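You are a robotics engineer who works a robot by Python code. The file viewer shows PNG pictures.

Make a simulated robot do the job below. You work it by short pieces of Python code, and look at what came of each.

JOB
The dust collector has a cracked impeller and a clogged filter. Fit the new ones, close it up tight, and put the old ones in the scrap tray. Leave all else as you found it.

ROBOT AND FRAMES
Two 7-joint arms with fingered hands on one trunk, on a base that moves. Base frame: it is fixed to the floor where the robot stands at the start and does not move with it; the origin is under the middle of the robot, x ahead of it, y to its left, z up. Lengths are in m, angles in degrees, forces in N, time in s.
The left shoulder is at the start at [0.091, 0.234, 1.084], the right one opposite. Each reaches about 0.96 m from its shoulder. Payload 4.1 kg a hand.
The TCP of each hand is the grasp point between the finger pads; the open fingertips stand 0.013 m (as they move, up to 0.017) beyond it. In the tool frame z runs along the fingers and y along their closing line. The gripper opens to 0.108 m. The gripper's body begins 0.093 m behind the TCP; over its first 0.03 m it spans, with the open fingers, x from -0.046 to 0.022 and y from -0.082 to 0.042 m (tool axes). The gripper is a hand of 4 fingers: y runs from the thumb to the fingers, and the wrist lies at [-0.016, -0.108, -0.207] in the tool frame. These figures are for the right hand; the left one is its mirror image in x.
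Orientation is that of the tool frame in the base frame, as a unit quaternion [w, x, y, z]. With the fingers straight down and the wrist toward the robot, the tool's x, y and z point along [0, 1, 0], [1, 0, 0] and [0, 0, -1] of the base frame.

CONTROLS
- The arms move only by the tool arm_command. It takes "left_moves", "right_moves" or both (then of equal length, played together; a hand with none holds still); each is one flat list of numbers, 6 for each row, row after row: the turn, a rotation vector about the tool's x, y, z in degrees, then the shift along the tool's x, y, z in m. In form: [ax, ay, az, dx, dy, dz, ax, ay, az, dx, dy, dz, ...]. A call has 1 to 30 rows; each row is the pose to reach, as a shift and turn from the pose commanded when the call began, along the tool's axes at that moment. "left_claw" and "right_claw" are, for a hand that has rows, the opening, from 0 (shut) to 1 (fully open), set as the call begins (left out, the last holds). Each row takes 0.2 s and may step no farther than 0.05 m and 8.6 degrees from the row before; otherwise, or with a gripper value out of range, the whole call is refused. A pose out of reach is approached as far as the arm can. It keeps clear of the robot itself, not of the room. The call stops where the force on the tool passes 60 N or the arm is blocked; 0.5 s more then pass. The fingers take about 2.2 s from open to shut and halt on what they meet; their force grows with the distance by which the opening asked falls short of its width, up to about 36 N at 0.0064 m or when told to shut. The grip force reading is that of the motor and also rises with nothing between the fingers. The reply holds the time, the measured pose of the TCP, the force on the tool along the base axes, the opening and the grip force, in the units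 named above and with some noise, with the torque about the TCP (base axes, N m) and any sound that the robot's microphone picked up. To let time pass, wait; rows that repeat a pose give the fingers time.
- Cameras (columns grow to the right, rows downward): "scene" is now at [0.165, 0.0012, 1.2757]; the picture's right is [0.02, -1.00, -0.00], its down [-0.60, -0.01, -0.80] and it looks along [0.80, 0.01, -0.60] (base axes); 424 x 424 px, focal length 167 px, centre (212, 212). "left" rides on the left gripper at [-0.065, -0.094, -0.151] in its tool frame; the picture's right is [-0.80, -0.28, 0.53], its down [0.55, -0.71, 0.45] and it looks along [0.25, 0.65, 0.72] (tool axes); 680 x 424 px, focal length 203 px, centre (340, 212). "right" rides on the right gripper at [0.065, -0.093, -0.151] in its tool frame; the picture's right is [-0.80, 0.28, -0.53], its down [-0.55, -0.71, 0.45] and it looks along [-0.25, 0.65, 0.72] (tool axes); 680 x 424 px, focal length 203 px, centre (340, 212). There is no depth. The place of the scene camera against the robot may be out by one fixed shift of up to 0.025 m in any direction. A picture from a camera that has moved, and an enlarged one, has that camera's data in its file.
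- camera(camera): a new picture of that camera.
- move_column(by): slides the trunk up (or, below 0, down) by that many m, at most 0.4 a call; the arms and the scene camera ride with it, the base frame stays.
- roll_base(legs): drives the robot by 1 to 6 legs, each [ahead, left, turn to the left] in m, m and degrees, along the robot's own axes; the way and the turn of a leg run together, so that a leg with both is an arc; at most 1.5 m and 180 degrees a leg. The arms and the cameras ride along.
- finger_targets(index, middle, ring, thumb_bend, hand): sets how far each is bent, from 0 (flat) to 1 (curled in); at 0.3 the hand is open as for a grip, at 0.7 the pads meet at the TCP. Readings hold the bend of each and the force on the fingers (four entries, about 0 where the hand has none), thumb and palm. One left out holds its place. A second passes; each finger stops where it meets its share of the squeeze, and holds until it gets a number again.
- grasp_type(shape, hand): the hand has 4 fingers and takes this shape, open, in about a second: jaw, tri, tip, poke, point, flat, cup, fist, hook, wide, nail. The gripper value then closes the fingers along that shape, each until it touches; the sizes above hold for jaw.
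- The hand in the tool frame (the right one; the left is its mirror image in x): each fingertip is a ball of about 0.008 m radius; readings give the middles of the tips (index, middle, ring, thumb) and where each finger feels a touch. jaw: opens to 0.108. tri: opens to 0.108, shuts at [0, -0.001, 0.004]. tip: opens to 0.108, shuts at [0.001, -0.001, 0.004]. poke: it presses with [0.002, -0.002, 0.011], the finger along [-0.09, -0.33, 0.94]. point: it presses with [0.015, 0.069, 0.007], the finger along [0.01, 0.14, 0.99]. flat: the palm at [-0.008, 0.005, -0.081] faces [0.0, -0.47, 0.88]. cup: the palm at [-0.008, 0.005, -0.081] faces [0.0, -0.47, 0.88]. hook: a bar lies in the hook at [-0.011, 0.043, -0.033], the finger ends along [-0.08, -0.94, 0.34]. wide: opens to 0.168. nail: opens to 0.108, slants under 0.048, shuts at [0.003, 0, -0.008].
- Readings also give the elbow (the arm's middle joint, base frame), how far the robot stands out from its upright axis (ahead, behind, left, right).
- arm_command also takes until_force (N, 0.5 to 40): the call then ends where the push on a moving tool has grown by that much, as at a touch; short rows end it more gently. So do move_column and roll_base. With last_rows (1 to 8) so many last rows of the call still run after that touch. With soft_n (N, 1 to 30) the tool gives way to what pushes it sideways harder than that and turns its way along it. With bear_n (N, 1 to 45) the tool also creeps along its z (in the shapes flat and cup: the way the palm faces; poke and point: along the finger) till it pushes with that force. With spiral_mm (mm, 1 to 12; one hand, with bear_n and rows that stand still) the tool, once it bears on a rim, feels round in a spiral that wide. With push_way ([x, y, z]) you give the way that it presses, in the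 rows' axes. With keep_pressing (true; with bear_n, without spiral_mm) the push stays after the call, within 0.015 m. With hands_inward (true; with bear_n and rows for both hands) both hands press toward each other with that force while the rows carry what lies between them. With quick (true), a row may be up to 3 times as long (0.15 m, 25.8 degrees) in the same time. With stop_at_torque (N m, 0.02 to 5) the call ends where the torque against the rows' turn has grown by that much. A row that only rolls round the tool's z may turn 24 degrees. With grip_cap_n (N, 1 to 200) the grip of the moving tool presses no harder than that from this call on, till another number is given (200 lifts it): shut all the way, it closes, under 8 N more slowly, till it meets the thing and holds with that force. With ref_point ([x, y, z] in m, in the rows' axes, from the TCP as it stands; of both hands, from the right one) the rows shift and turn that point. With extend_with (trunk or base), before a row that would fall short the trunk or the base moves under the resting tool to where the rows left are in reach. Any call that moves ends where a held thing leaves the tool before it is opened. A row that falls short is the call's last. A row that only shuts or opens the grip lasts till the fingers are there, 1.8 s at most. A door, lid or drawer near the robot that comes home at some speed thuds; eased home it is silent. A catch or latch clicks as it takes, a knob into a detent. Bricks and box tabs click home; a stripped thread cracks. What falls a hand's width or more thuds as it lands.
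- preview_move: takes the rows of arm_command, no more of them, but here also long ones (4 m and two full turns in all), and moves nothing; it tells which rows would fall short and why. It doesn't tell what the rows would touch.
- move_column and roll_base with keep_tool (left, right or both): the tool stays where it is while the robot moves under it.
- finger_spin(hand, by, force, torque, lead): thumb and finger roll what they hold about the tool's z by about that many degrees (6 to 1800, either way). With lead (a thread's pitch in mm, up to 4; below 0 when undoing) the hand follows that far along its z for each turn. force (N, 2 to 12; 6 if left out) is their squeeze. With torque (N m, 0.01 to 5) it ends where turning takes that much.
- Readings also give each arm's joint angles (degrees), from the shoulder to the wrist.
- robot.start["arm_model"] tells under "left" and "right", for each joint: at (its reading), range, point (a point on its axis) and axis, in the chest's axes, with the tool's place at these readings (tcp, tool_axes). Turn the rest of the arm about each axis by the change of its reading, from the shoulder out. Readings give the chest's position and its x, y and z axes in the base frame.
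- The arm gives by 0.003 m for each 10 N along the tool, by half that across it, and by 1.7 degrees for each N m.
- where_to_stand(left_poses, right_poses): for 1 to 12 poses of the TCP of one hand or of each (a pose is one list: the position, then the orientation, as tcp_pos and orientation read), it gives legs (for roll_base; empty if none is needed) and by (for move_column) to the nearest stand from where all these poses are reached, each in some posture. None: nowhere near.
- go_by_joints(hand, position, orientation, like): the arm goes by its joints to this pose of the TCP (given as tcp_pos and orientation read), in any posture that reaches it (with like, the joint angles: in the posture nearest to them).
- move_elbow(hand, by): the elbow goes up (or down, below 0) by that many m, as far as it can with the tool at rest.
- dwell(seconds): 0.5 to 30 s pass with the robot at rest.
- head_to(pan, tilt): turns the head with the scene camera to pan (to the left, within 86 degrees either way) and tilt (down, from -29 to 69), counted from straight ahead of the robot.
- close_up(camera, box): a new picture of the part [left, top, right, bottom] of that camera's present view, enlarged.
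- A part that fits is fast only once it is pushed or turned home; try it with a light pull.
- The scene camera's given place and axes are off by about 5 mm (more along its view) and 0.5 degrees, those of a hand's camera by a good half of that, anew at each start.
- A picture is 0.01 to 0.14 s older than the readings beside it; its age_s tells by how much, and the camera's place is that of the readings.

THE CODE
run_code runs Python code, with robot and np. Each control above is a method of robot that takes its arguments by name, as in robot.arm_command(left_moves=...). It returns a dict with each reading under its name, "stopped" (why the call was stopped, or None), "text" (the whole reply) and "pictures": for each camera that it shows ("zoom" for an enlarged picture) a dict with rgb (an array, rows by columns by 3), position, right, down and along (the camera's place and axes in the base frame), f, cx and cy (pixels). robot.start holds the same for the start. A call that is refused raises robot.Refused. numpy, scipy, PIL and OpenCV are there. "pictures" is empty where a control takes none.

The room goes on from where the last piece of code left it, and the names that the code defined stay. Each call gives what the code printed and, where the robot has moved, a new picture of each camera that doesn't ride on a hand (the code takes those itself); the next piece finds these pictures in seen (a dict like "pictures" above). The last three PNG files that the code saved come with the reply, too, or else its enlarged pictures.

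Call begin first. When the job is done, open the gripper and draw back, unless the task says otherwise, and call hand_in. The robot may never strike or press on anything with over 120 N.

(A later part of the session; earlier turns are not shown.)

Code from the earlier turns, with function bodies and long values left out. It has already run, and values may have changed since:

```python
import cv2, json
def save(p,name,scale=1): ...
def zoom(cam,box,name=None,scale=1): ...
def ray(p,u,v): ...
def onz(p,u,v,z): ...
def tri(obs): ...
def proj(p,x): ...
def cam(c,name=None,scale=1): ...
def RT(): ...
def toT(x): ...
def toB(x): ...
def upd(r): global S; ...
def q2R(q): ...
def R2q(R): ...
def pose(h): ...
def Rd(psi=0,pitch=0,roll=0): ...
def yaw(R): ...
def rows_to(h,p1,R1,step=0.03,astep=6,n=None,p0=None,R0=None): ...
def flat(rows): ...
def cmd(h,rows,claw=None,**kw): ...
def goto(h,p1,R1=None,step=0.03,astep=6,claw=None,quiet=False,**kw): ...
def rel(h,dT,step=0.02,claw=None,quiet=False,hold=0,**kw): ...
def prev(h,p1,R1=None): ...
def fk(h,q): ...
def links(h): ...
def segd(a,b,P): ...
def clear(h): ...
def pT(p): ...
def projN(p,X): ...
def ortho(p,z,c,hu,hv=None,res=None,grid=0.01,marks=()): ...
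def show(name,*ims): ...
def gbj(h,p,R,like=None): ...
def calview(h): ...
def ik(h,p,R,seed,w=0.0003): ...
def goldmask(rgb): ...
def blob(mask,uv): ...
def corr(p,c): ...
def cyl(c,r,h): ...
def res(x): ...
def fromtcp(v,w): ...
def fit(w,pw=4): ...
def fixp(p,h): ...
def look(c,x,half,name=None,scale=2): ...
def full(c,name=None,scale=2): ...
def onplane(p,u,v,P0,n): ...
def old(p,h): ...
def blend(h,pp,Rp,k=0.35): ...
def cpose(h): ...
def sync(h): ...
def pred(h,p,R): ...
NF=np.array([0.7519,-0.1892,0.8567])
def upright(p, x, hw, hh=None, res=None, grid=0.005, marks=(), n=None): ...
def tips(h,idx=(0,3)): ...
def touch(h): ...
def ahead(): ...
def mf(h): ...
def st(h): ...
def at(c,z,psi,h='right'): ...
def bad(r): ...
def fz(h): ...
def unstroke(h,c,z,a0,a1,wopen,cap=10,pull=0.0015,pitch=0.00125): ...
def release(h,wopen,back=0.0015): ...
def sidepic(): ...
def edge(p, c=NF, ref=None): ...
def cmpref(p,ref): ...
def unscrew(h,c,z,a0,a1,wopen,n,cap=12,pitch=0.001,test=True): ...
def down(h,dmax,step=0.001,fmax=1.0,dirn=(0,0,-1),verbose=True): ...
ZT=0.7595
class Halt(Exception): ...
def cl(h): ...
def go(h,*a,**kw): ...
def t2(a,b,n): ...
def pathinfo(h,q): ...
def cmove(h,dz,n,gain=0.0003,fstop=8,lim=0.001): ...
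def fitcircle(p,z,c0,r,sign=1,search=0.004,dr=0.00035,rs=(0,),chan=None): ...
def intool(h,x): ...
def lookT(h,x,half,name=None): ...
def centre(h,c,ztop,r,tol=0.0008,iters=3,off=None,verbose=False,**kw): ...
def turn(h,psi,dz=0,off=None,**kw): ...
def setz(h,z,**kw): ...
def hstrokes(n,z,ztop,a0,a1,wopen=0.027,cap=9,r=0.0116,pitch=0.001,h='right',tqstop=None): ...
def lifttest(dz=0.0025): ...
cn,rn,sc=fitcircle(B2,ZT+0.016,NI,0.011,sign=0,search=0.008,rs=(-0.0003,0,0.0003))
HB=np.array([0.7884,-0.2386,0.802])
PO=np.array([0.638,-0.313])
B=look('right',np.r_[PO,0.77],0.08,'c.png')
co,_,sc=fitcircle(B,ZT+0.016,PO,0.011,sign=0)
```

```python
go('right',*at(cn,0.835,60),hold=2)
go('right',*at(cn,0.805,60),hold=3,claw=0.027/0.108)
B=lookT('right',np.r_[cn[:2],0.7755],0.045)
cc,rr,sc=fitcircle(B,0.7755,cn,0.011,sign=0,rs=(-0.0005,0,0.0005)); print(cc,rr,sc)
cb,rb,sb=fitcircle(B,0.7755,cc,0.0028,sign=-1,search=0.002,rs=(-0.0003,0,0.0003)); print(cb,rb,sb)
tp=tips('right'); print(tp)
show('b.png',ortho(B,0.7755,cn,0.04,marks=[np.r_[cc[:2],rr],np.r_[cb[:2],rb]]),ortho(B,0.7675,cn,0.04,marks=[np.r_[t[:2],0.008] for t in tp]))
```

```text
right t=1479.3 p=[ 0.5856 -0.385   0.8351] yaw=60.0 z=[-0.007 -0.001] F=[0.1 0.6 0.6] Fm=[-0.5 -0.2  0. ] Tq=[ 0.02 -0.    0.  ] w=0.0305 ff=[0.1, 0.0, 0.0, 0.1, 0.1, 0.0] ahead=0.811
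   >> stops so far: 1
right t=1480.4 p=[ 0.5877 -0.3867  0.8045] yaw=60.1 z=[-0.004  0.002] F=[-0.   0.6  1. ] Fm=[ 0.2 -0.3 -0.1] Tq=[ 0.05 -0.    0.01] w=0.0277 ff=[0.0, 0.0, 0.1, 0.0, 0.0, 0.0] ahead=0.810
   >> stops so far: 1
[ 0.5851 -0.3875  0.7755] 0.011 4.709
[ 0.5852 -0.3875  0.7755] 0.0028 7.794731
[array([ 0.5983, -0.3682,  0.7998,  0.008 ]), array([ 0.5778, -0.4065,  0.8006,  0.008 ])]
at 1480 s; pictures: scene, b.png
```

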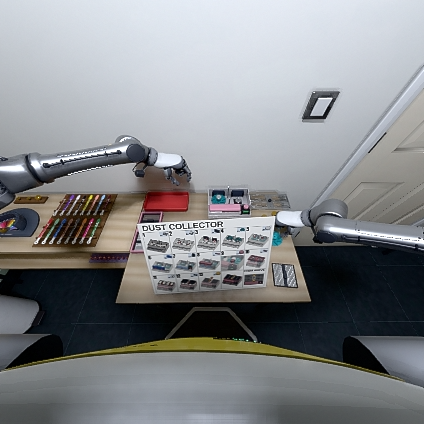

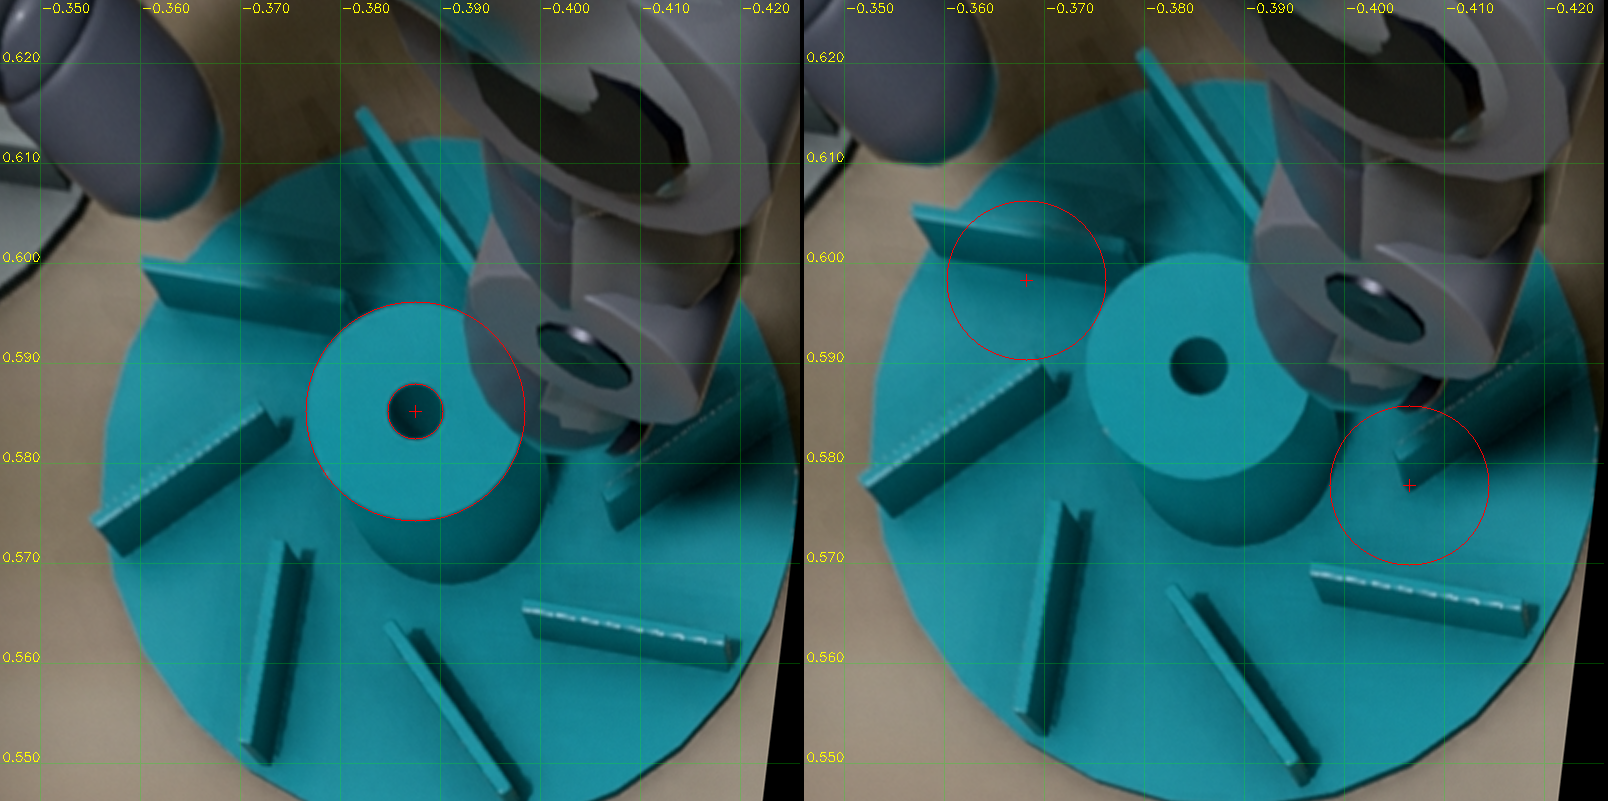

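```python
cn=np.array([0.5852,-0.3875])
go('right',*at(cn,0.790,58),hold=3)
e,cc,B=centre('right',None,0.7755,0.0028,sign=-1,verbose=True,tol=0.0006)
go('right',d=[0,0,setz('right',0.7825)],hold=3,k=0)
e,cc,B=centre('right',None,0.7755,0.0028,sign=-1,verbose=True,tol=0.0006)
down('right',0.005,step=0.001,fmax=0.9)
P,R=pose('right'); B=lookT('right',np.r_[P[:2],0.7755],0.035)
show('b.png',B['rgb'],upright(B,np.r_[cn,0.7755],0.03,marks=tips('right')))
```

```text
right t=1481.3 p=[ 0.585  -0.388   0.7913] yaw=58.2 z=[ 0.003 -0.003] F=[-0.1 -0.6  1.2] Fm=[ 0.  -0.3 -0. ] Tq=[ 0.04 -0.02 -0.04] w=0.0277 ff=[0.0, 0.0, 0.1, 0.1, 0.0, 0.1] ahead=0.810
   >> stops so far: 1
centre [ 0.5861 -0.3881  0.7755] err [1.3571 0.2857] sc 7.8
centre [ 0.5866 -0.3861  0.7755] err [-1.1429  0.6429] sc 7.5
centre [ 0.5851 -0.3868  0.7755] err [ 0.     -0.1429] sc 7.6
right t=1484.0 p=[ 0.5853 -0.3861  0.785 ] yaw=58.2 z=[ 0.003 -0.003] F=[0.2 0.  1.3] Fm=[-0.2  0.1 -0.1] Tq=[-0.01 -0.03  0.03] w=0.0277 ff=[0.1, 0.0, 0.0, 0.0, 0.0, 0.0] ahead=0.810
   >> stops so far: 1
centre [ 0.5862 -0.3856  0.7755] err [1.1429 0.8571] sc 7.3
centre [ 0.5853 -0.3869  0.7755] err [-1.     -0.3571] sc 7.2
centre [ 0.5854 -0.387   0.7755] err [ 0.3571 -0.    ] sc 7.4
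down [(0.7831, -0.1), (0.7806, -0.5), (0.7805, -0.3), (0.7805, 0.4), (0.7771, 0.2)] cmd [ 0.5856 -0.3861  0.7776] hit False
right t=1490.3 p=[ 0.5872 -0.3846  0.7771] yaw=58.2 z=[ 0.003 -0.003] F=[0.6 0.2 0.6] Fm=[ 0.1 -0.1  0.4] Tq=[ 0.04 -0.02  0.  ] w=0.0277 ff=[0.3, 0.0, 0.0, 0.0, 0.0, 0.1] ahead=0.810
   >> stops so far: 1
at 1490 s; pictures: scene, b.png
```

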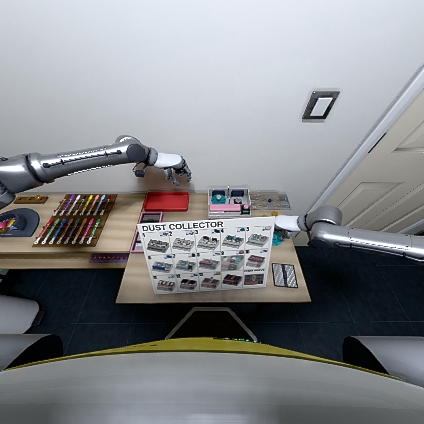

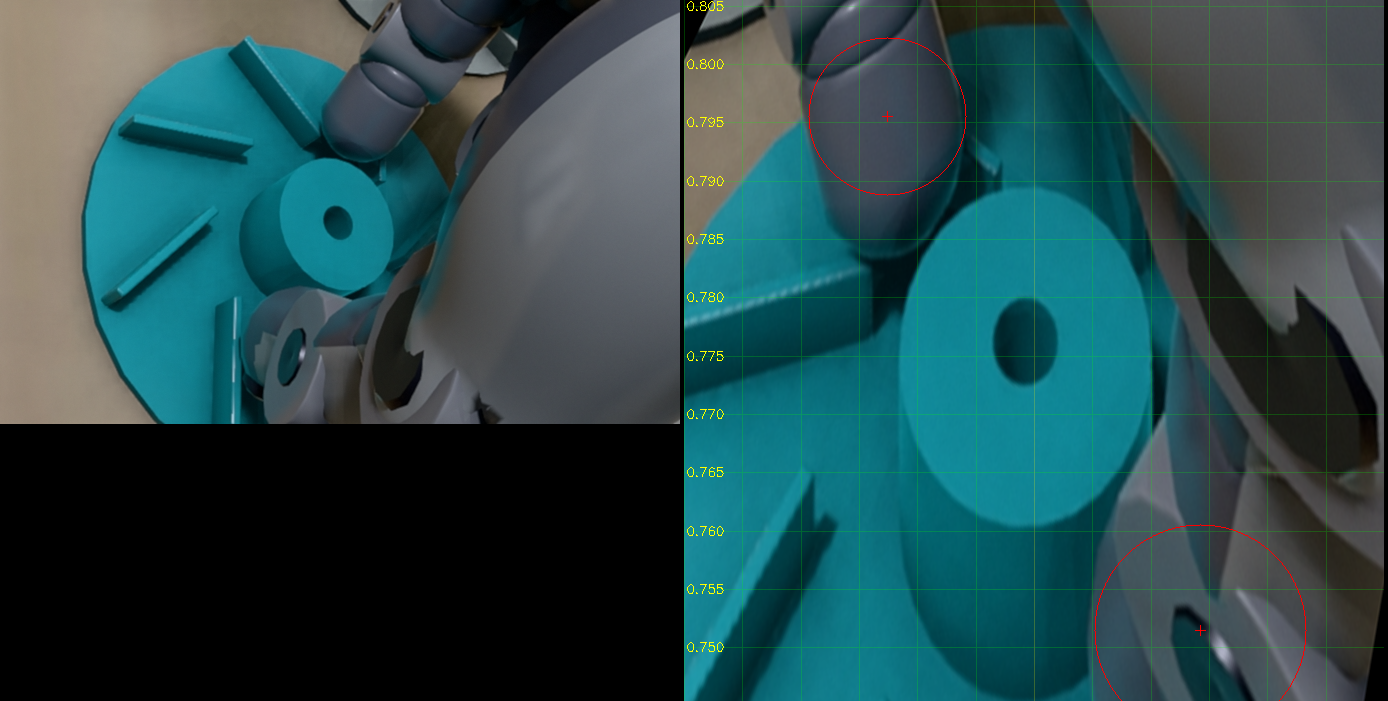

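```python
e,cc,B=centre('right',None,0.7755,0.0028,sign=-1,verbose=True,tol=0.0008,iters=1)
go('right',claw=0,hold=3,grip_cap_n=7,k=0)
e,cc,B0=centre('right',None,0.7755,0.0028,sign=-1,verbose=True,iters=0)
print('in tool',intool('right',cc))
P,R=pose('right'); B0=lookT('right',np.r_[P[:2],0.7755],0.04); P0=P.copy()
go('right',d=[0,0,0.015],step=0.005,hold=3,k=0)
P,R=pose('right'); B1=lookT('right',np.r_[P[:2],P[2]-0.002],0.04)
show('b.png',B0['rgb'],B1['rgb'])
```

```text
centre [ 0.5854 -0.3865  0.7755] err [-1.5 -1.5] sc 7.2
centre [ 0.5857 -0.3883  0.7755] err [0.3571 0.1429] sc 7.4
right t=1492.7 p=[ 0.5856 -0.3881  0.7796] yaw=58.2 z=[ 0.003 -0.003] F=[-0.3 -0.4  0.8] Fm=[-0.   0.1  0.3] Tq=[-0.01  0.    0.03] w=0.0162 ff=[5.4, 0.1, 0.1, 0.0, 5.4, 0.1] ahead=0.810
    touch [[-0.0003, 0.0089, 0.0042], None, None, [-0.0025, -0.0149, 0.0079]]
   >> stops so far: 1
centre [ 0.585  -0.3894  0.7755] err [-0.3571 -0.8571] sc 7.0
in tool [-0.0001 -0.0014  0.0041]
right t=1494.3 p=[ 0.5853 -0.3877  0.793 ] yaw=58.1 z=[ 0.003 -0.003] F=[0.6 0.7 0.1] Fm=[-0.1 -0.4 -0.3] Tq=[-0.01  0.02  0.01] w=0.0146 ff=[5.6, 0.1, 0.0, 0.0, 6.4, 0.0] ahead=0.810
    touch [[0.0003, 0.0086, 0.0047], None, None, [0.0006, -0.011, 0.0036]]
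   >> stops so far: 1
at 1494 s; pictures: scene, b.png
```

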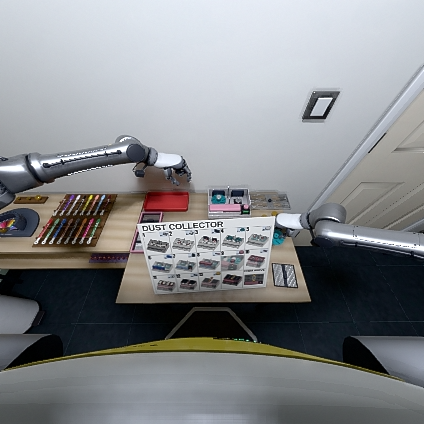

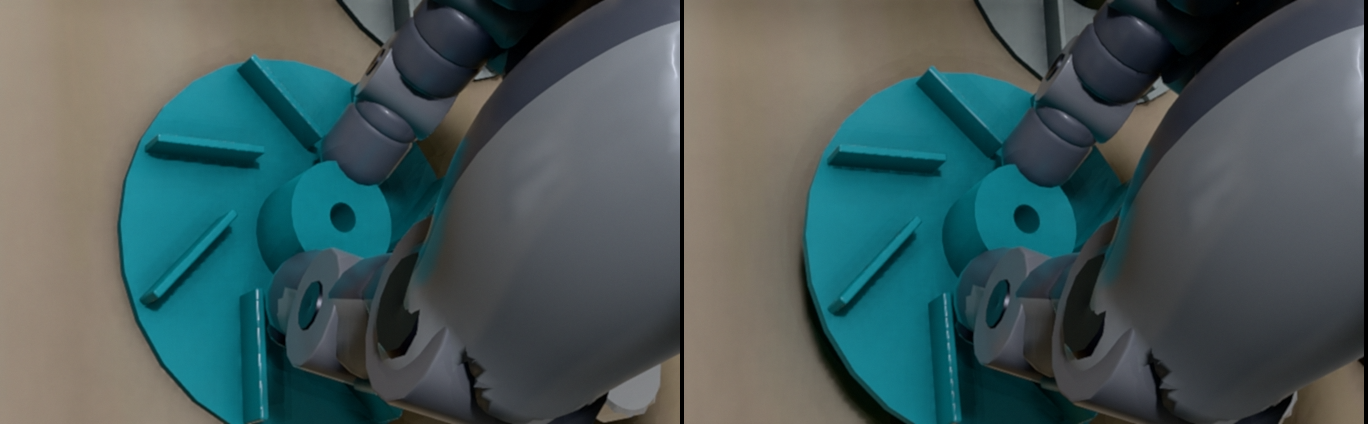

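```python
st('right')
go('right',d=[0,0,-0.012],step=0.004,hold=3,k=0)
down('right',0.004,step=0.001,fmax=1.2)
go('right',claw=0.025/0.108,hold=3,k=0)
e,cc,B=centre('right',None,0.7755,0.0028,sign=-1,verbose=True,tol=0.0008,iters=2)
down('right',0.006,step=0.001,fmax=1.2)
P,R=pose('right'); B=lookT('right',np.r_[P[:2],0.7755],0.04)
show('b.png',B['rgb'],ortho(B,0.7675,cn,0.04,marks=[np.r_[t[:2],0.008] for t in tips('right')]))
```

```text
right t=1494.3 p=[ 0.5853 -0.3877  0.793 ] yaw=58.1 z=[ 0.003 -0.003] F=[0.6 0.7 0.1] Fm=[-0.1 -0.4 -0.3] Tq=[-0.01  0.02  0.01] w=0.0146 ff=[5.6, 0.1, 0.0, 0.0, 6.4, 0.0] ahead=0.810
    touch [[0.0003, 0.0086, 0.0047], None, None, [0.0006, -0.011, 0.0036]]
   >> stops so far: 1
right t=1495.8 p=[ 0.5856 -0.3874  0.781 ] yaw=58.2 z=[ 0.003 -0.003] F=[-0.3 -0.1 -0.7] Fm=[-0.1 -0.2 -0.2] Tq=[-0.   -0.01  0.01] w=0.0146 ff=[5.5, 0.0, 0.0, 0.0, 6.3, 0.0] ahead=0.810
    touch [[0.0008, 0.0093, 0.0053], None, None, [0.0004, -0.0103, 0.0038]]
   >> stops so far: 1
down [(0.7806, 0.1), (0.7795, 0.7), (0.7787, 0.9), (0.7785, 1.9)] cmd [ 0.5843 -0.3875  0.7766] hit True
right t=1500.3 p=[ 0.5846 -0.3865  0.7785] yaw=58.1 z=[ 0.004 -0.002] F=[0.6 0.3 1.5] Fm=[-0.2  0.7  1.7] Tq=[ 0.02 -0.    0.02] w=0.0149 ff=[6.7, 0.0, 0.1, 0.0, 8.8, 0.0] ahead=0.810
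    touch [[0.0002, 0.0092, 0.0046], None, None, [-0.0008, -0.0125, 0.0049]]
   >> stops so far: 1
right t=1502.4 p=[ 0.5853 -0.3868  0.7775] yaw=58.2 z=[ 0.003 -0.003] F=[ 0.2 -0.7  0.7] Fm=[-0.1  0.1  1.2] Tq=[-0.01  0.01 -0.01] w=0.0233 ff=[2.0, 0.0, 0.1, 0.1, 2.5, 0.1] ahead=0.810
    touch [[0.0, 0.0091, 0.0025], None, None, [-0.0011, -0.0125, 0.004]]
   >> stops so far: 1
centre [ 0.5843 -0.3877  0.7755] err [-0.7143 -0.5   ] sc 7.1
centre [ 0.585  -0.3877  0.7755] err [ 0.3571 -0.2857] sc 7.0
down [(0.7793, 1.0), (0.7773, 3.7)] cmd [ 0.585  -0.3866  0.7783] hit True
right t=1506.0 p=[ 0.5833 -0.3869  0.7773] yaw=58.1 z=[ 0.003 -0.003] F=[-0.1 -0.5  4.2] Fm=[-0.1  0.5  4.6] Tq=[-0.07 -0.   -0.03] w=0.0188 ff=[1.5, 0.0, 0.0, 0.1, 3.9, 0.0] ahead=0.810
    touch [[0.0028, 0.0133, 0.0066], None, None, [-0.0034, -0.0168, 0.0069]]
   >> stops so far: 1
at 1506 s; pictures: scene, b.png
```

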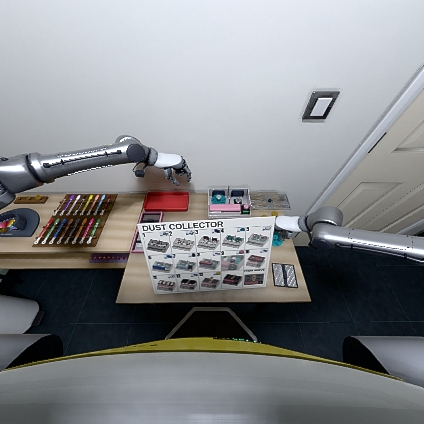

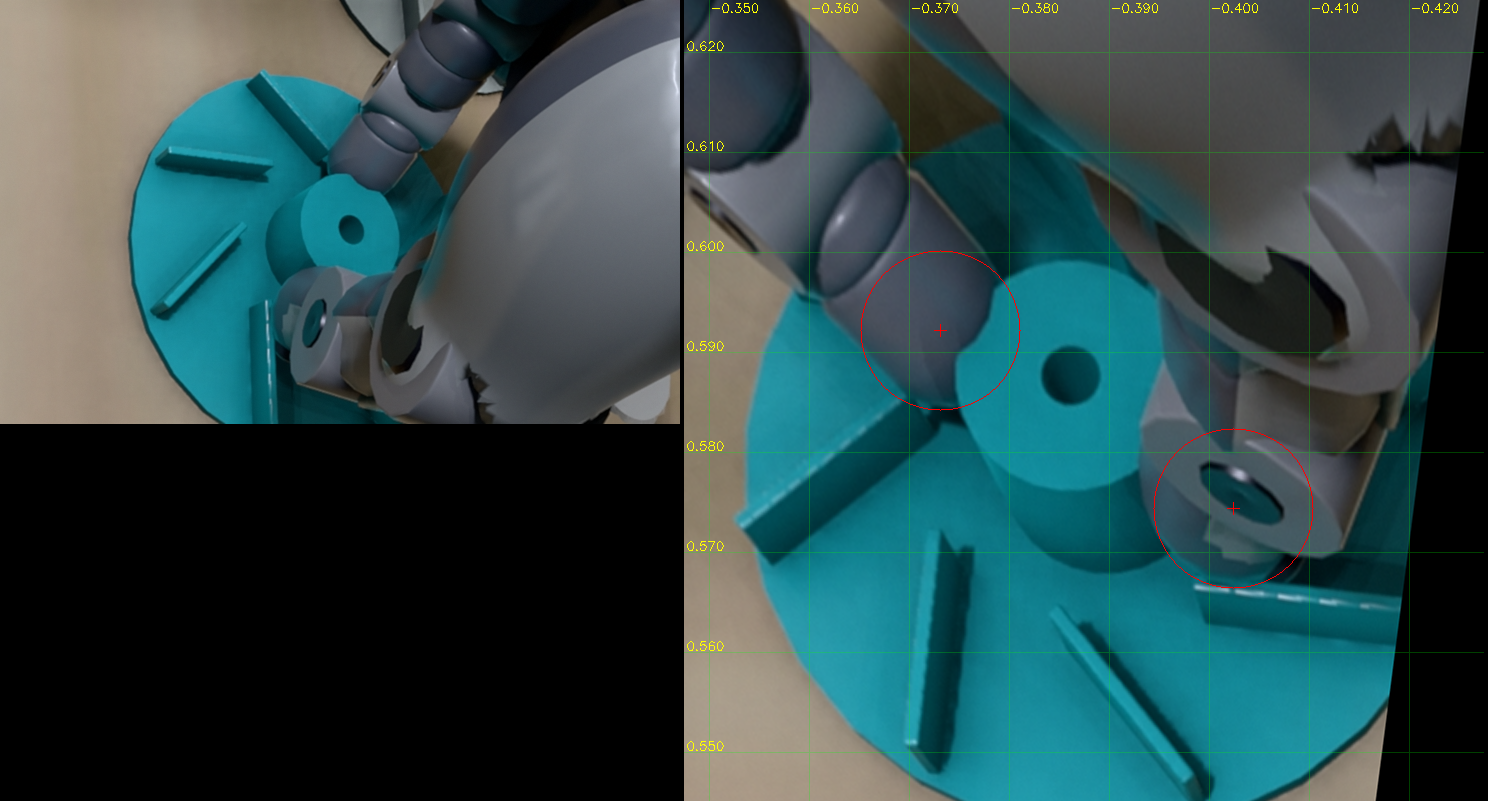

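```python
go('right',d=[0,0,0.0007],hold=2,k=0)
go('right',claw=0,hold=4,grip_cap_n=7,k=0)
P,R=pose('right'); B0=lookT('right',np.r_[P[:2],P[2]-0.002],0.04)
go('right',d=[0,0,0.015],step=0.004,hold=4,k=0)
P,R=pose('right'); B1=lookT('right',np.r_[P[:2],P[2]-0.002],0.04)
show('b.png',B0['rgb'],B1['rgb'])
```

```text
right t=1506.7 p=[ 0.5833 -0.3869  0.7773] yaw=58.1 z=[ 0.003 -0.003] F=[-0.2  0.7  5.2] Fm=[-1.  -0.1  3.7] Tq=[-0.03 -0.   -0.02] w=0.0188 ff=[1.5, 0.0, 0.0, 0.1, 3.8, 0.1] ahead=0.810
    touch [[0.0038, 0.0138, 0.0068], None, None, [-0.0029, -0.0176, 0.0069]]
   >> stops so far: 1
right t=1507.9 p=[ 0.5834 -0.387   0.7768] yaw=58.1 z=[ 0.003 -0.003] F=[-0.6 -0.   2.1] Fm=[-0.4 -0.2  2.9] Tq=[-0.02 -0.   -0.01] w=0.0168 ff=[6.8, 0.0, 0.0, 0.0, 8.6, 0.0] ahead=0.810
    touch [[0.0011, 0.0092, 0.0043], None, None, [-0.0002, -0.0117, 0.0038]]
   >> stops so far: 1
right t=1509.6 p=[ 0.5837 -0.3883  0.7913] yaw=58.2 z=[ 0.003 -0.003] F=[-0.4  0.  -0.4] Fm=[ 0.1  0.2 -0. ] Tq=[-0.    0.03 -0.02] w=0.0156 ff=[5.8, 0.1, 0.0, 0.0, 6.2, 0.0] ahead=0.810
    touch [[0.0011, 0.0094, 0.0042], None, None, [0.0003, -0.0115, 0.004]]
   >> stops so far: 1
at 1510 s; pictures: scene, b.png
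```

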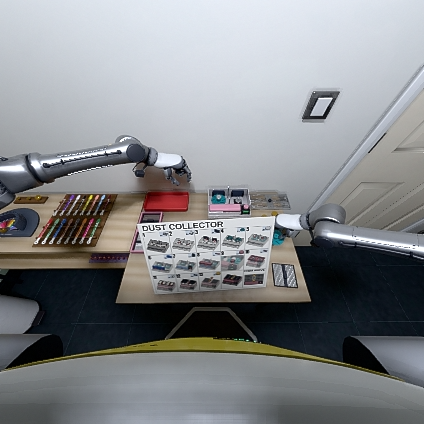

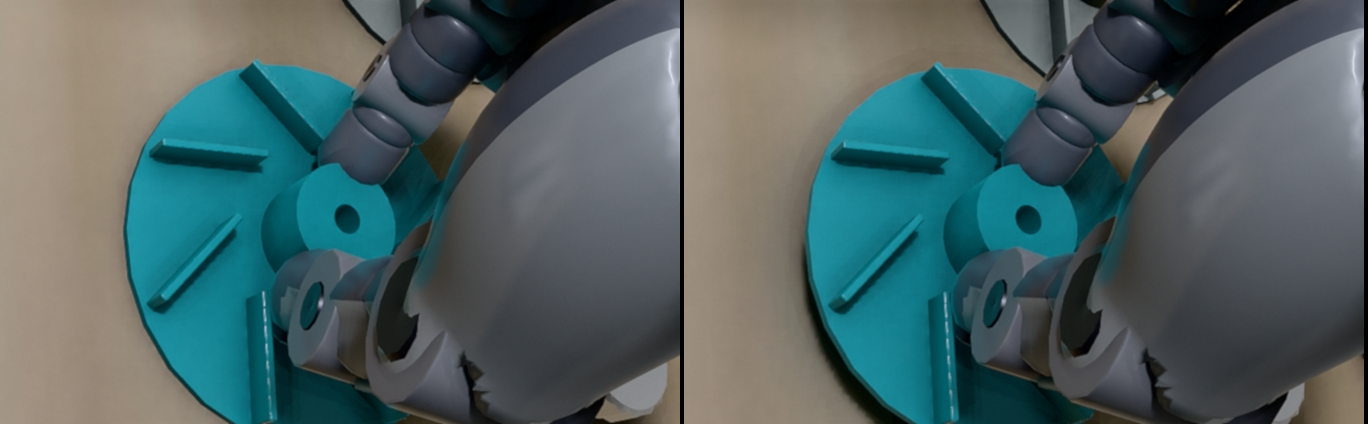

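```python
SH=np.array([0.7885,-0.2388])
go('right',d=[0,0,0.09],step=0.015,hold=1)
pred('right',*at(SH,0.90,50)); pred('right',*at(SH,0.806,50))
go('right',*at(SH+[-0.03,-0.04],0.90,50),step=0.015,hold=1)
go('right',*at(SH,0.905,50),step=0.012,hold=3); clear('right')
A=full('right'); 
B=lookT('right',np.r_[SH,0.81],0.07); L=look('left',np.r_[SH,0.85],0.08)
show('b.png',B['rgb'],L['rgb'])
```

```text
right t=1512.1 p=[ 0.5863 -0.389   0.8801] yaw=58.1 z=[-0.005 -0.002] F=[ 0.5  0.9 -0.4] Fm=[ 0.5  0.9 -0.4] Tq=[0.03 0.03 0.  ] w=0.0156 ff=[5.8, 0.0, 0.0, 0.0, 6.1, 0.0] ahead=0.810
    touch [[-0.0001, 0.0098, 0.0038], None, None, [-0.0005, -0.0109, 0.004]]
   >> stops so far: 1
pred right [ 58.  49. -72.  96.  65. -41.  12.] err 0.0000 elb [ 0.48 -0.55  1.18] wr [ 0.73 -0.33  1.11] board d: upper 0.29 fore 0.19 hand 0.22
pred right [ 52.  42. -74.  85.  62. -34.   7.] err 0.0000 elb [ 0.47 -0.53  1.13] wr [ 0.73 -0.33  1.01] board d: upper 0.25 fore 0.16 hand 0.21
right t=1515.6 p=[ 0.7565 -0.2777  0.9034] yaw=49.9 z=[0.011 0.003] F=[ 0.3  1.3 -0.1] Fm=[ 0.3  1.3 -0.1] Tq=[-0.   -0.02 -0.01] w=0.0165 ff=[6.0, 0.0, 0.0, 0.0, 6.6, 0.0] ahead=0.818
    touch [[0.0003, 0.01, 0.0039], None, None, [-0.0002, -0.0111, 0.0039]]
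   >> stops so far: 1
right t=1518.4 p=[ 0.7907 -0.2381  0.9028] yaw=50.2 z=[-0.004 -0.007] F=[ 0.8  1.  -0.1] Fm=[-0.2  0.2 -0.2] Tq=[ 0.   -0.02 -0.02] w=0.0165 ff=[6.0, 0.1, 0.1, 0.0, 6.6, 0.0] ahead=0.853
    touch [[0.0, 0.0089, 0.004], None, None, [-0.0001, -0.0118, 0.004]]
   >> stops so far: 1
right q [56.8, 48.8, -69.2, 96.6, 64.4, -43.8, 11.4] elb [ 0.48 -0.55  1.17] wr [ 0.73 -0.33  1.11] board d: upper 0.29 fore 0.19 hand 0.22
at 1518 s; pictures: scene, b.png
```

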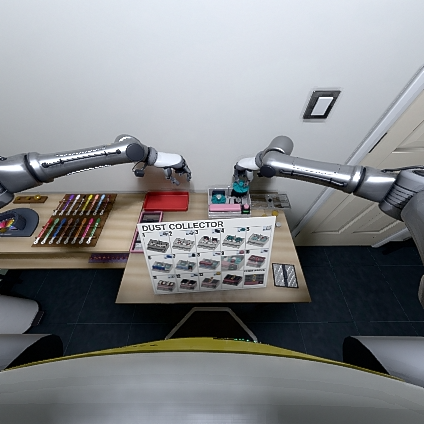

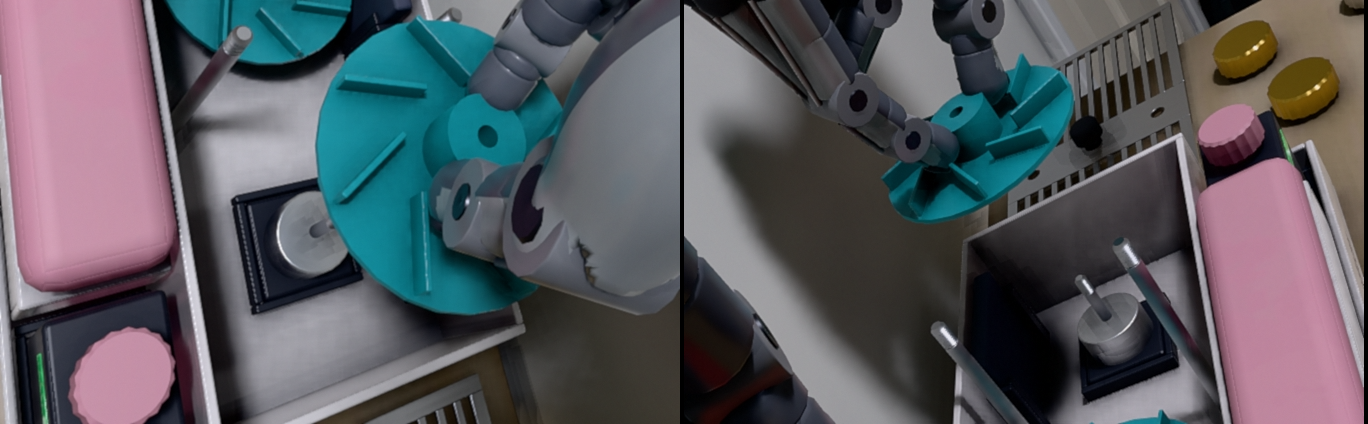

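```python
P,R=pose('right'); B2=lookT('right',np.r_[P[:2],P[2]-0.002],0.04)
print({k:(B0[k],B2[k]) for k in ('f','cx','cy')})
def warp_to(pa,pb):
    # picture pb resampled to the intrinsics of pa
    H,W=pa['rgb'].shape[:2]; xs,ys=np.meshgrid(np.arange(W)+.5,np.arange(H)+.5)
    x=(xs-pa['cx'])/pa['f']*pb['f']+pb['cx']-.5; y=(ys-pa['cy'])/pa['f']*pb['f']+pb['cy']-.5
    return cv2.remap(np.ascontiguousarray(pb['rgb']),x.astype(np.float32),y.astype(np.float32),cv2.INTER_CUBIC)
w=warp_to(B0,B2); ov=np.dstack([B0['rgb'][...,1],w[...,1],w[...,1]])
L=look('left',np.r_[SH,0.8103],0.02)
L2=look('left',np.r_[P[:2],P[2]-0.01],0.045)
show('b.png',cv2.resize(ov,None,fx=2,fy=2,interpolation=cv2.INTER_CUBIC))
show('c.png',upright(L,np.r_[SH,0.803],0.02,marks=[np.r_[SH,0.8103]]),upright(L2,np.r_[P[:2],P[2]-0.01],0.045,marks=[P]))
```

```text
{'f': (982.8, 991.9), 'cx': (355.5, 346.8), 'cy': (4.4, 3.9)}
at 1518 s; pictures: b.png, c.png
```

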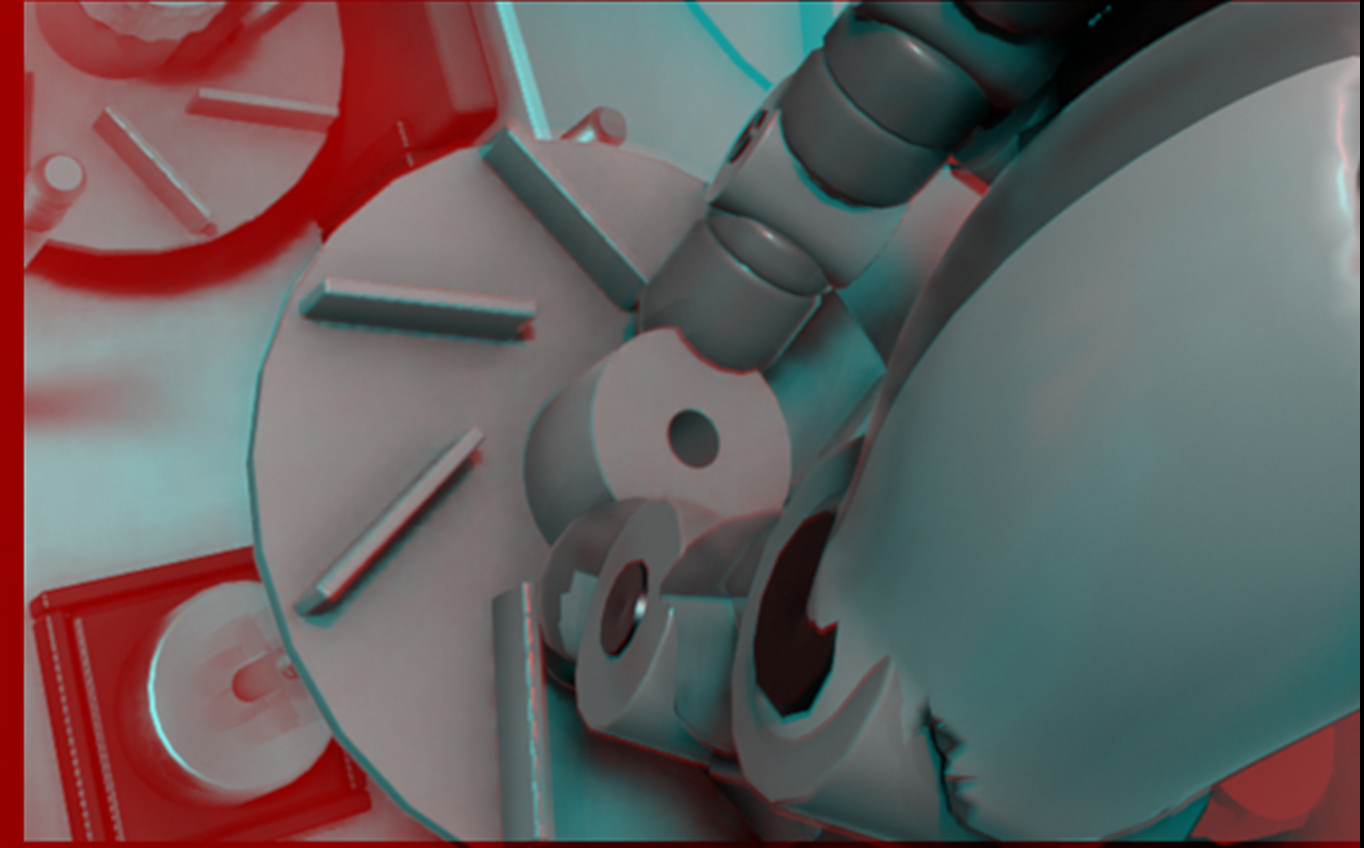

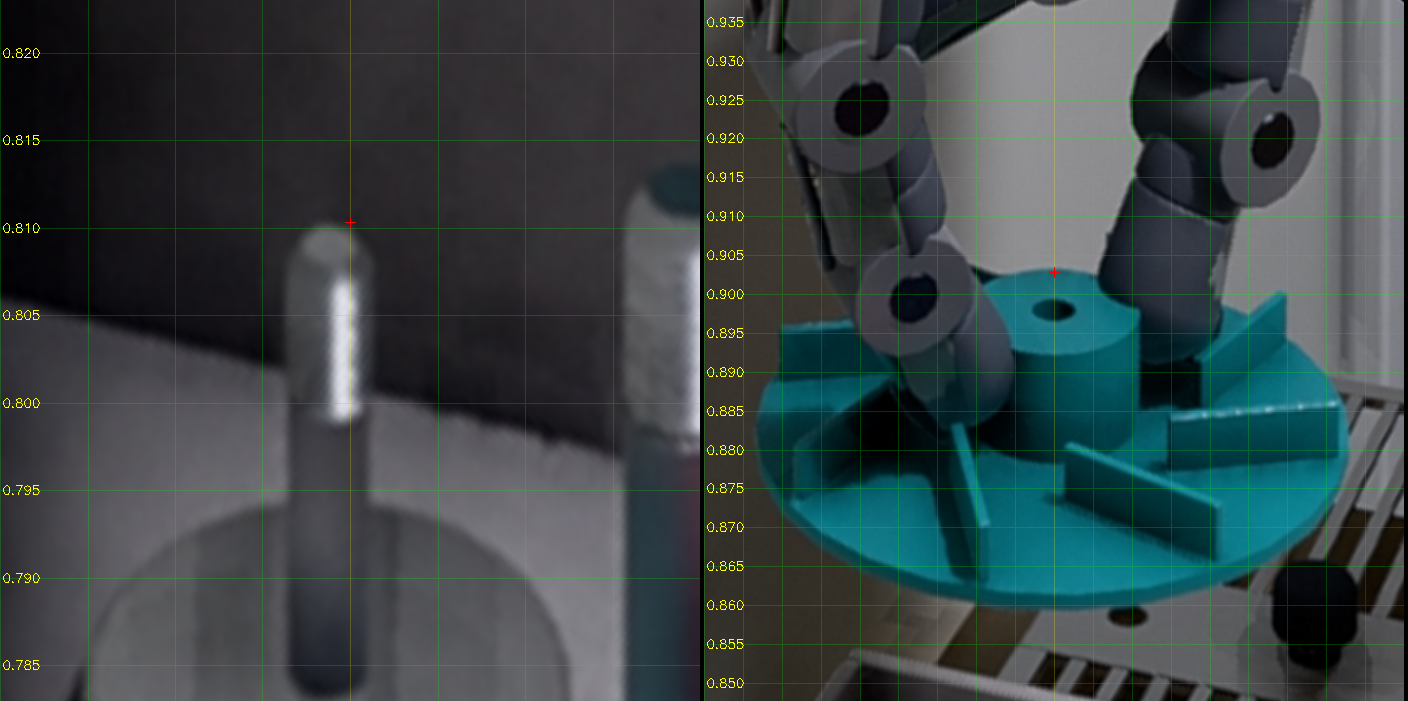

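```python
P,R=pose('right')
cb,rb,sb=fitcircle(B2,P[2]-0.0025,P+R@np.array([0,-0.001,0]),0.0028,sign=-1,search=0.003,rs=(0,)); BO=intool('right',cb); print('bore in tool',BO,sb)
Bh=lookT('right',np.r_[SH+[-0.01,0.0],0.80],0.06); Ph,Rh=pose('right')
cm,rm,sm=fitcircle(Bh,0.7855,SH,0.014,sign=1,search=0.004,rs=(-0.0005,0,0.0005)); print('motor top',cm,rm,sm)
Bs=lookT('right',np.r_[SH,0.79],0.02)
Bn=lookT('right',np.r_[NF[:2],0.8545],0.02)
cs,rs_,ss=fitcircle(Bn,0.8545,NF,0.002,sign=1,search=0.004,rs=(-0.0003,0,0.0003)); print('NF',cs,rs_,ss,NF)
show('b.png',upright(Bs,np.r_[SH,0.795],0.025,marks=[np.r_[SH,0.8103],np.r_[SH,0.7855]]),ortho(Bs,0.7855,SH,0.025,marks=[np.r_[cm[:2],rm]]))
show('c.png',ortho(Bn,0.8545,NF,0.01,grid=0.002,marks=[np.r_[cs[:2],rs_]]),ortho(Bh,0.8175,SH+[-0.02,0],0.07))
```

```text
bore in tool [ 0.0001 -0.0012  0.0025] 6.727236
motor top [ 0.7895 -0.2397  0.7855] 0.014 6.3141313
NF [ 0.7528 -0.1897  0.8545] 0.002 7.236012 [ 0.7519 -0.1892  0.8567]
at 1518 s; pictures: b.png, c.png
```

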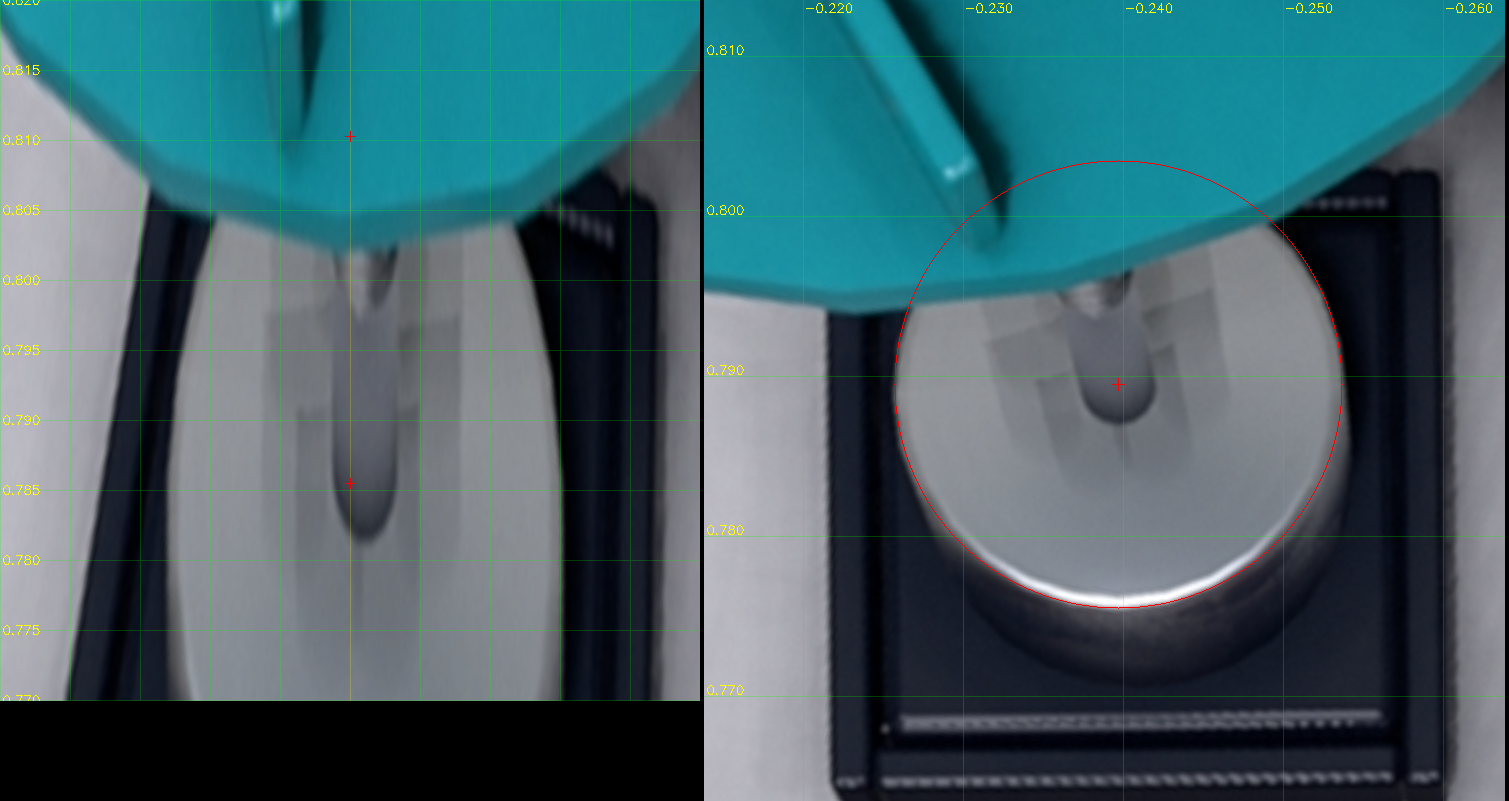

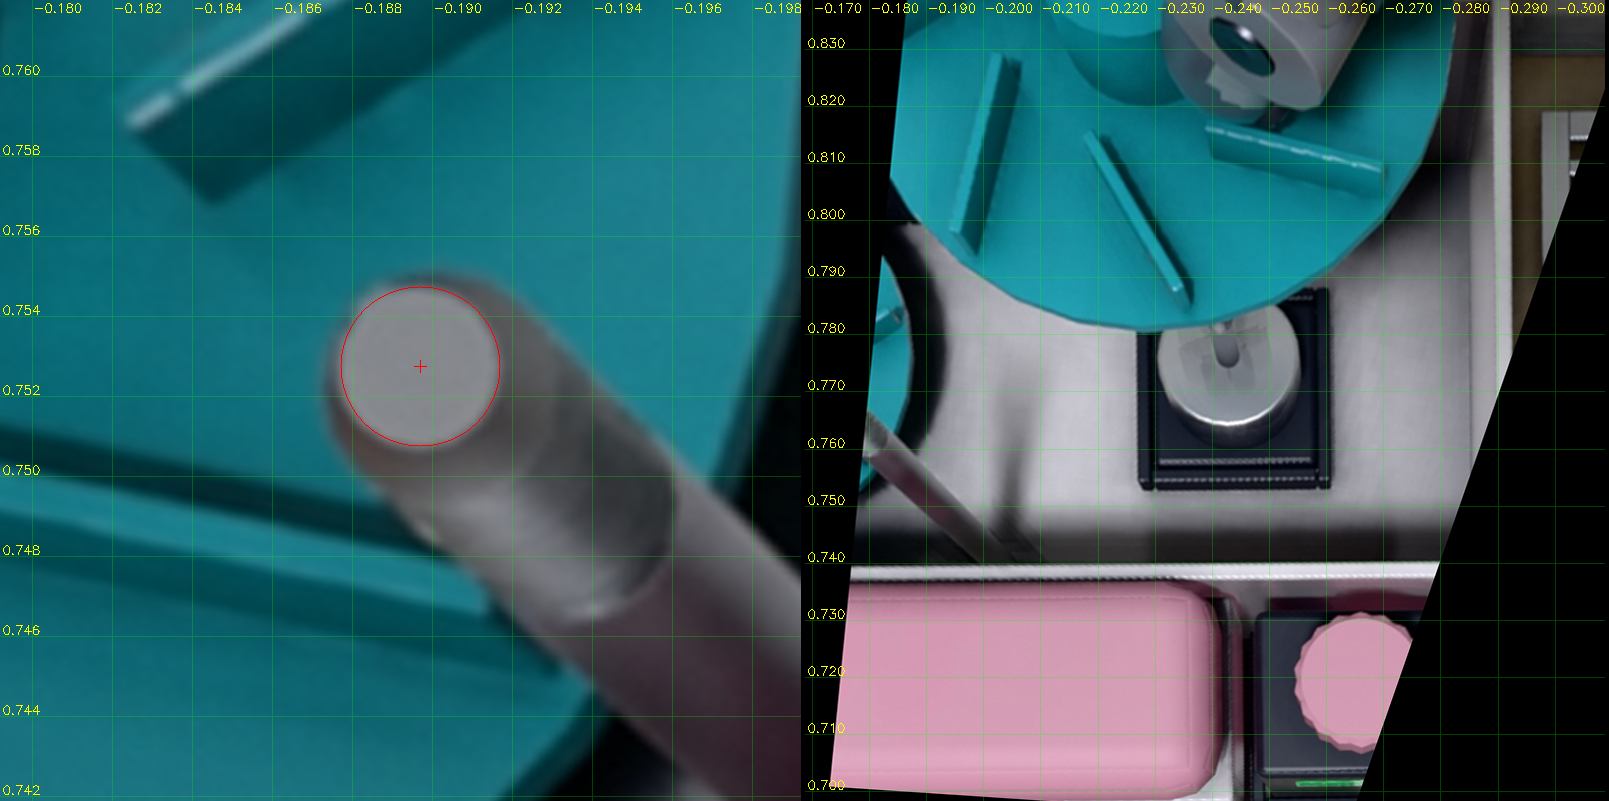

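```python
Bk=lookT('right',np.array([0.72,-0.265,0.82]),0.025); Lk=look('left',np.array([0.72,-0.265,0.82]),0.025)
for z in (0.816,0.818,0.82,0.822,0.824,0.826):
    a=fitcircle(Bk,z,[0.719,-0.265],0.0118,sign=1,search=0.005,rs=(-0.0005,0,0.0005),chan=(1,0,0)); b=fitcircle(Lk,z,a[0],0.0118,sign=1,search=0.008,rs=(-0.0005,0,0.0005),chan=(1,0,0)); print(z,a,b)
REF=dict(NF=cs.copy(),SH=cm.copy(),Bk=Bk)
OFF=np.array([BO[0],BO[1],0.])
go('right',*at(SH+[0.0005,-0.0005],0.86,50),step=0.01,hold=1)
go('right',*at(SH+[0.0005,-0.0005],0.834,50),step=0.006,hold=4)
P,R=pose('right'); A=full('right')
L=look('left',np.r_[SH,0.82],0.045)
show('b.png',A['rgb'],upright(L,np.r_[SH,0.82],0.045,marks=[np.r_[SH+[0.0013,0],0.8103]]))
```

```text
0.816 (array([ 0.7198, -0.2661,  0.816 ]), 0.0118, np.float32(9.142885)) (array([ 0.7185, -0.2661,  0.816 ]), 0.0113, np.float32(3.3276355))
0.818 (array([ 0.7192, -0.2661,  0.818 ]), 0.0118, np.float32(8.772234)) (array([ 0.7182, -0.2631,  0.818 ]), 0.0113, np.float32(3.3713999))
0.82 (array([ 0.7192, -0.2661,  0.82  ]), 0.0113, np.float32(8.621943)) (array([ 0.7202, -0.2749,  0.82  ]), 0.0113, np.float32(5.1793356))
0.822 (array([ 0.7188, -0.2661,  0.822 ]), 0.0113, np.float32(9.235994)) (array([ 0.7195, -0.2718,  0.822 ]), 0.0113, np.float32(5.187617))
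0.824 (array([ 0.7186, -0.2661,  0.824 ]), 0.0113, np.float32(9.462369)) (array([ 0.719 , -0.2688,  0.824 ]), 0.0113, np.float32(5.1200614))
0.826 (array([ 0.7181, -0.2661,  0.826 ]), 0.0113, np.float32(9.288151)) (array([ 0.7185, -0.2658,  0.826 ]), 0.0113, np.float32(5.049594))
right t=1520.1 p=[ 0.7897 -0.2392  0.8588] yaw=50.2 z=[-0.004 -0.007] F=[ 0.3 -0.1 -0.2] Fm=[ 0.3 -0.1 -0.2] Tq=[ 0.01 -0.    0.03] w=0.0165 ff=[6.1, 0.1, 0.0, 0.1, 6.6, 0.0] ahead=0.852
    touch [[0.0003, 0.0093, 0.0044], None, None, [-0.0003, -0.0108, 0.0042]]
   >> stops so far: 1
right t=1522.4 p=[ 0.7898 -0.2376  0.8325] yaw=50.1 z=[-0.005  0.003] F=[-0.3 -0.7 -0.5] Fm=[-0.   0.1 -0.2] Tq=[ 0.01  0.02 -0.02] w=0.0165 ff=[6.1, 0.0, 0.0, 0.0, 6.6, 0.1] ahead=0.853
    touch [[0.0001, 0.0088, 0.0033], None, None, [-0.0006, -0.0108, 0.0035]]
   >> stops so far: 1
at 1522 s; pictures: scene, b.png
```

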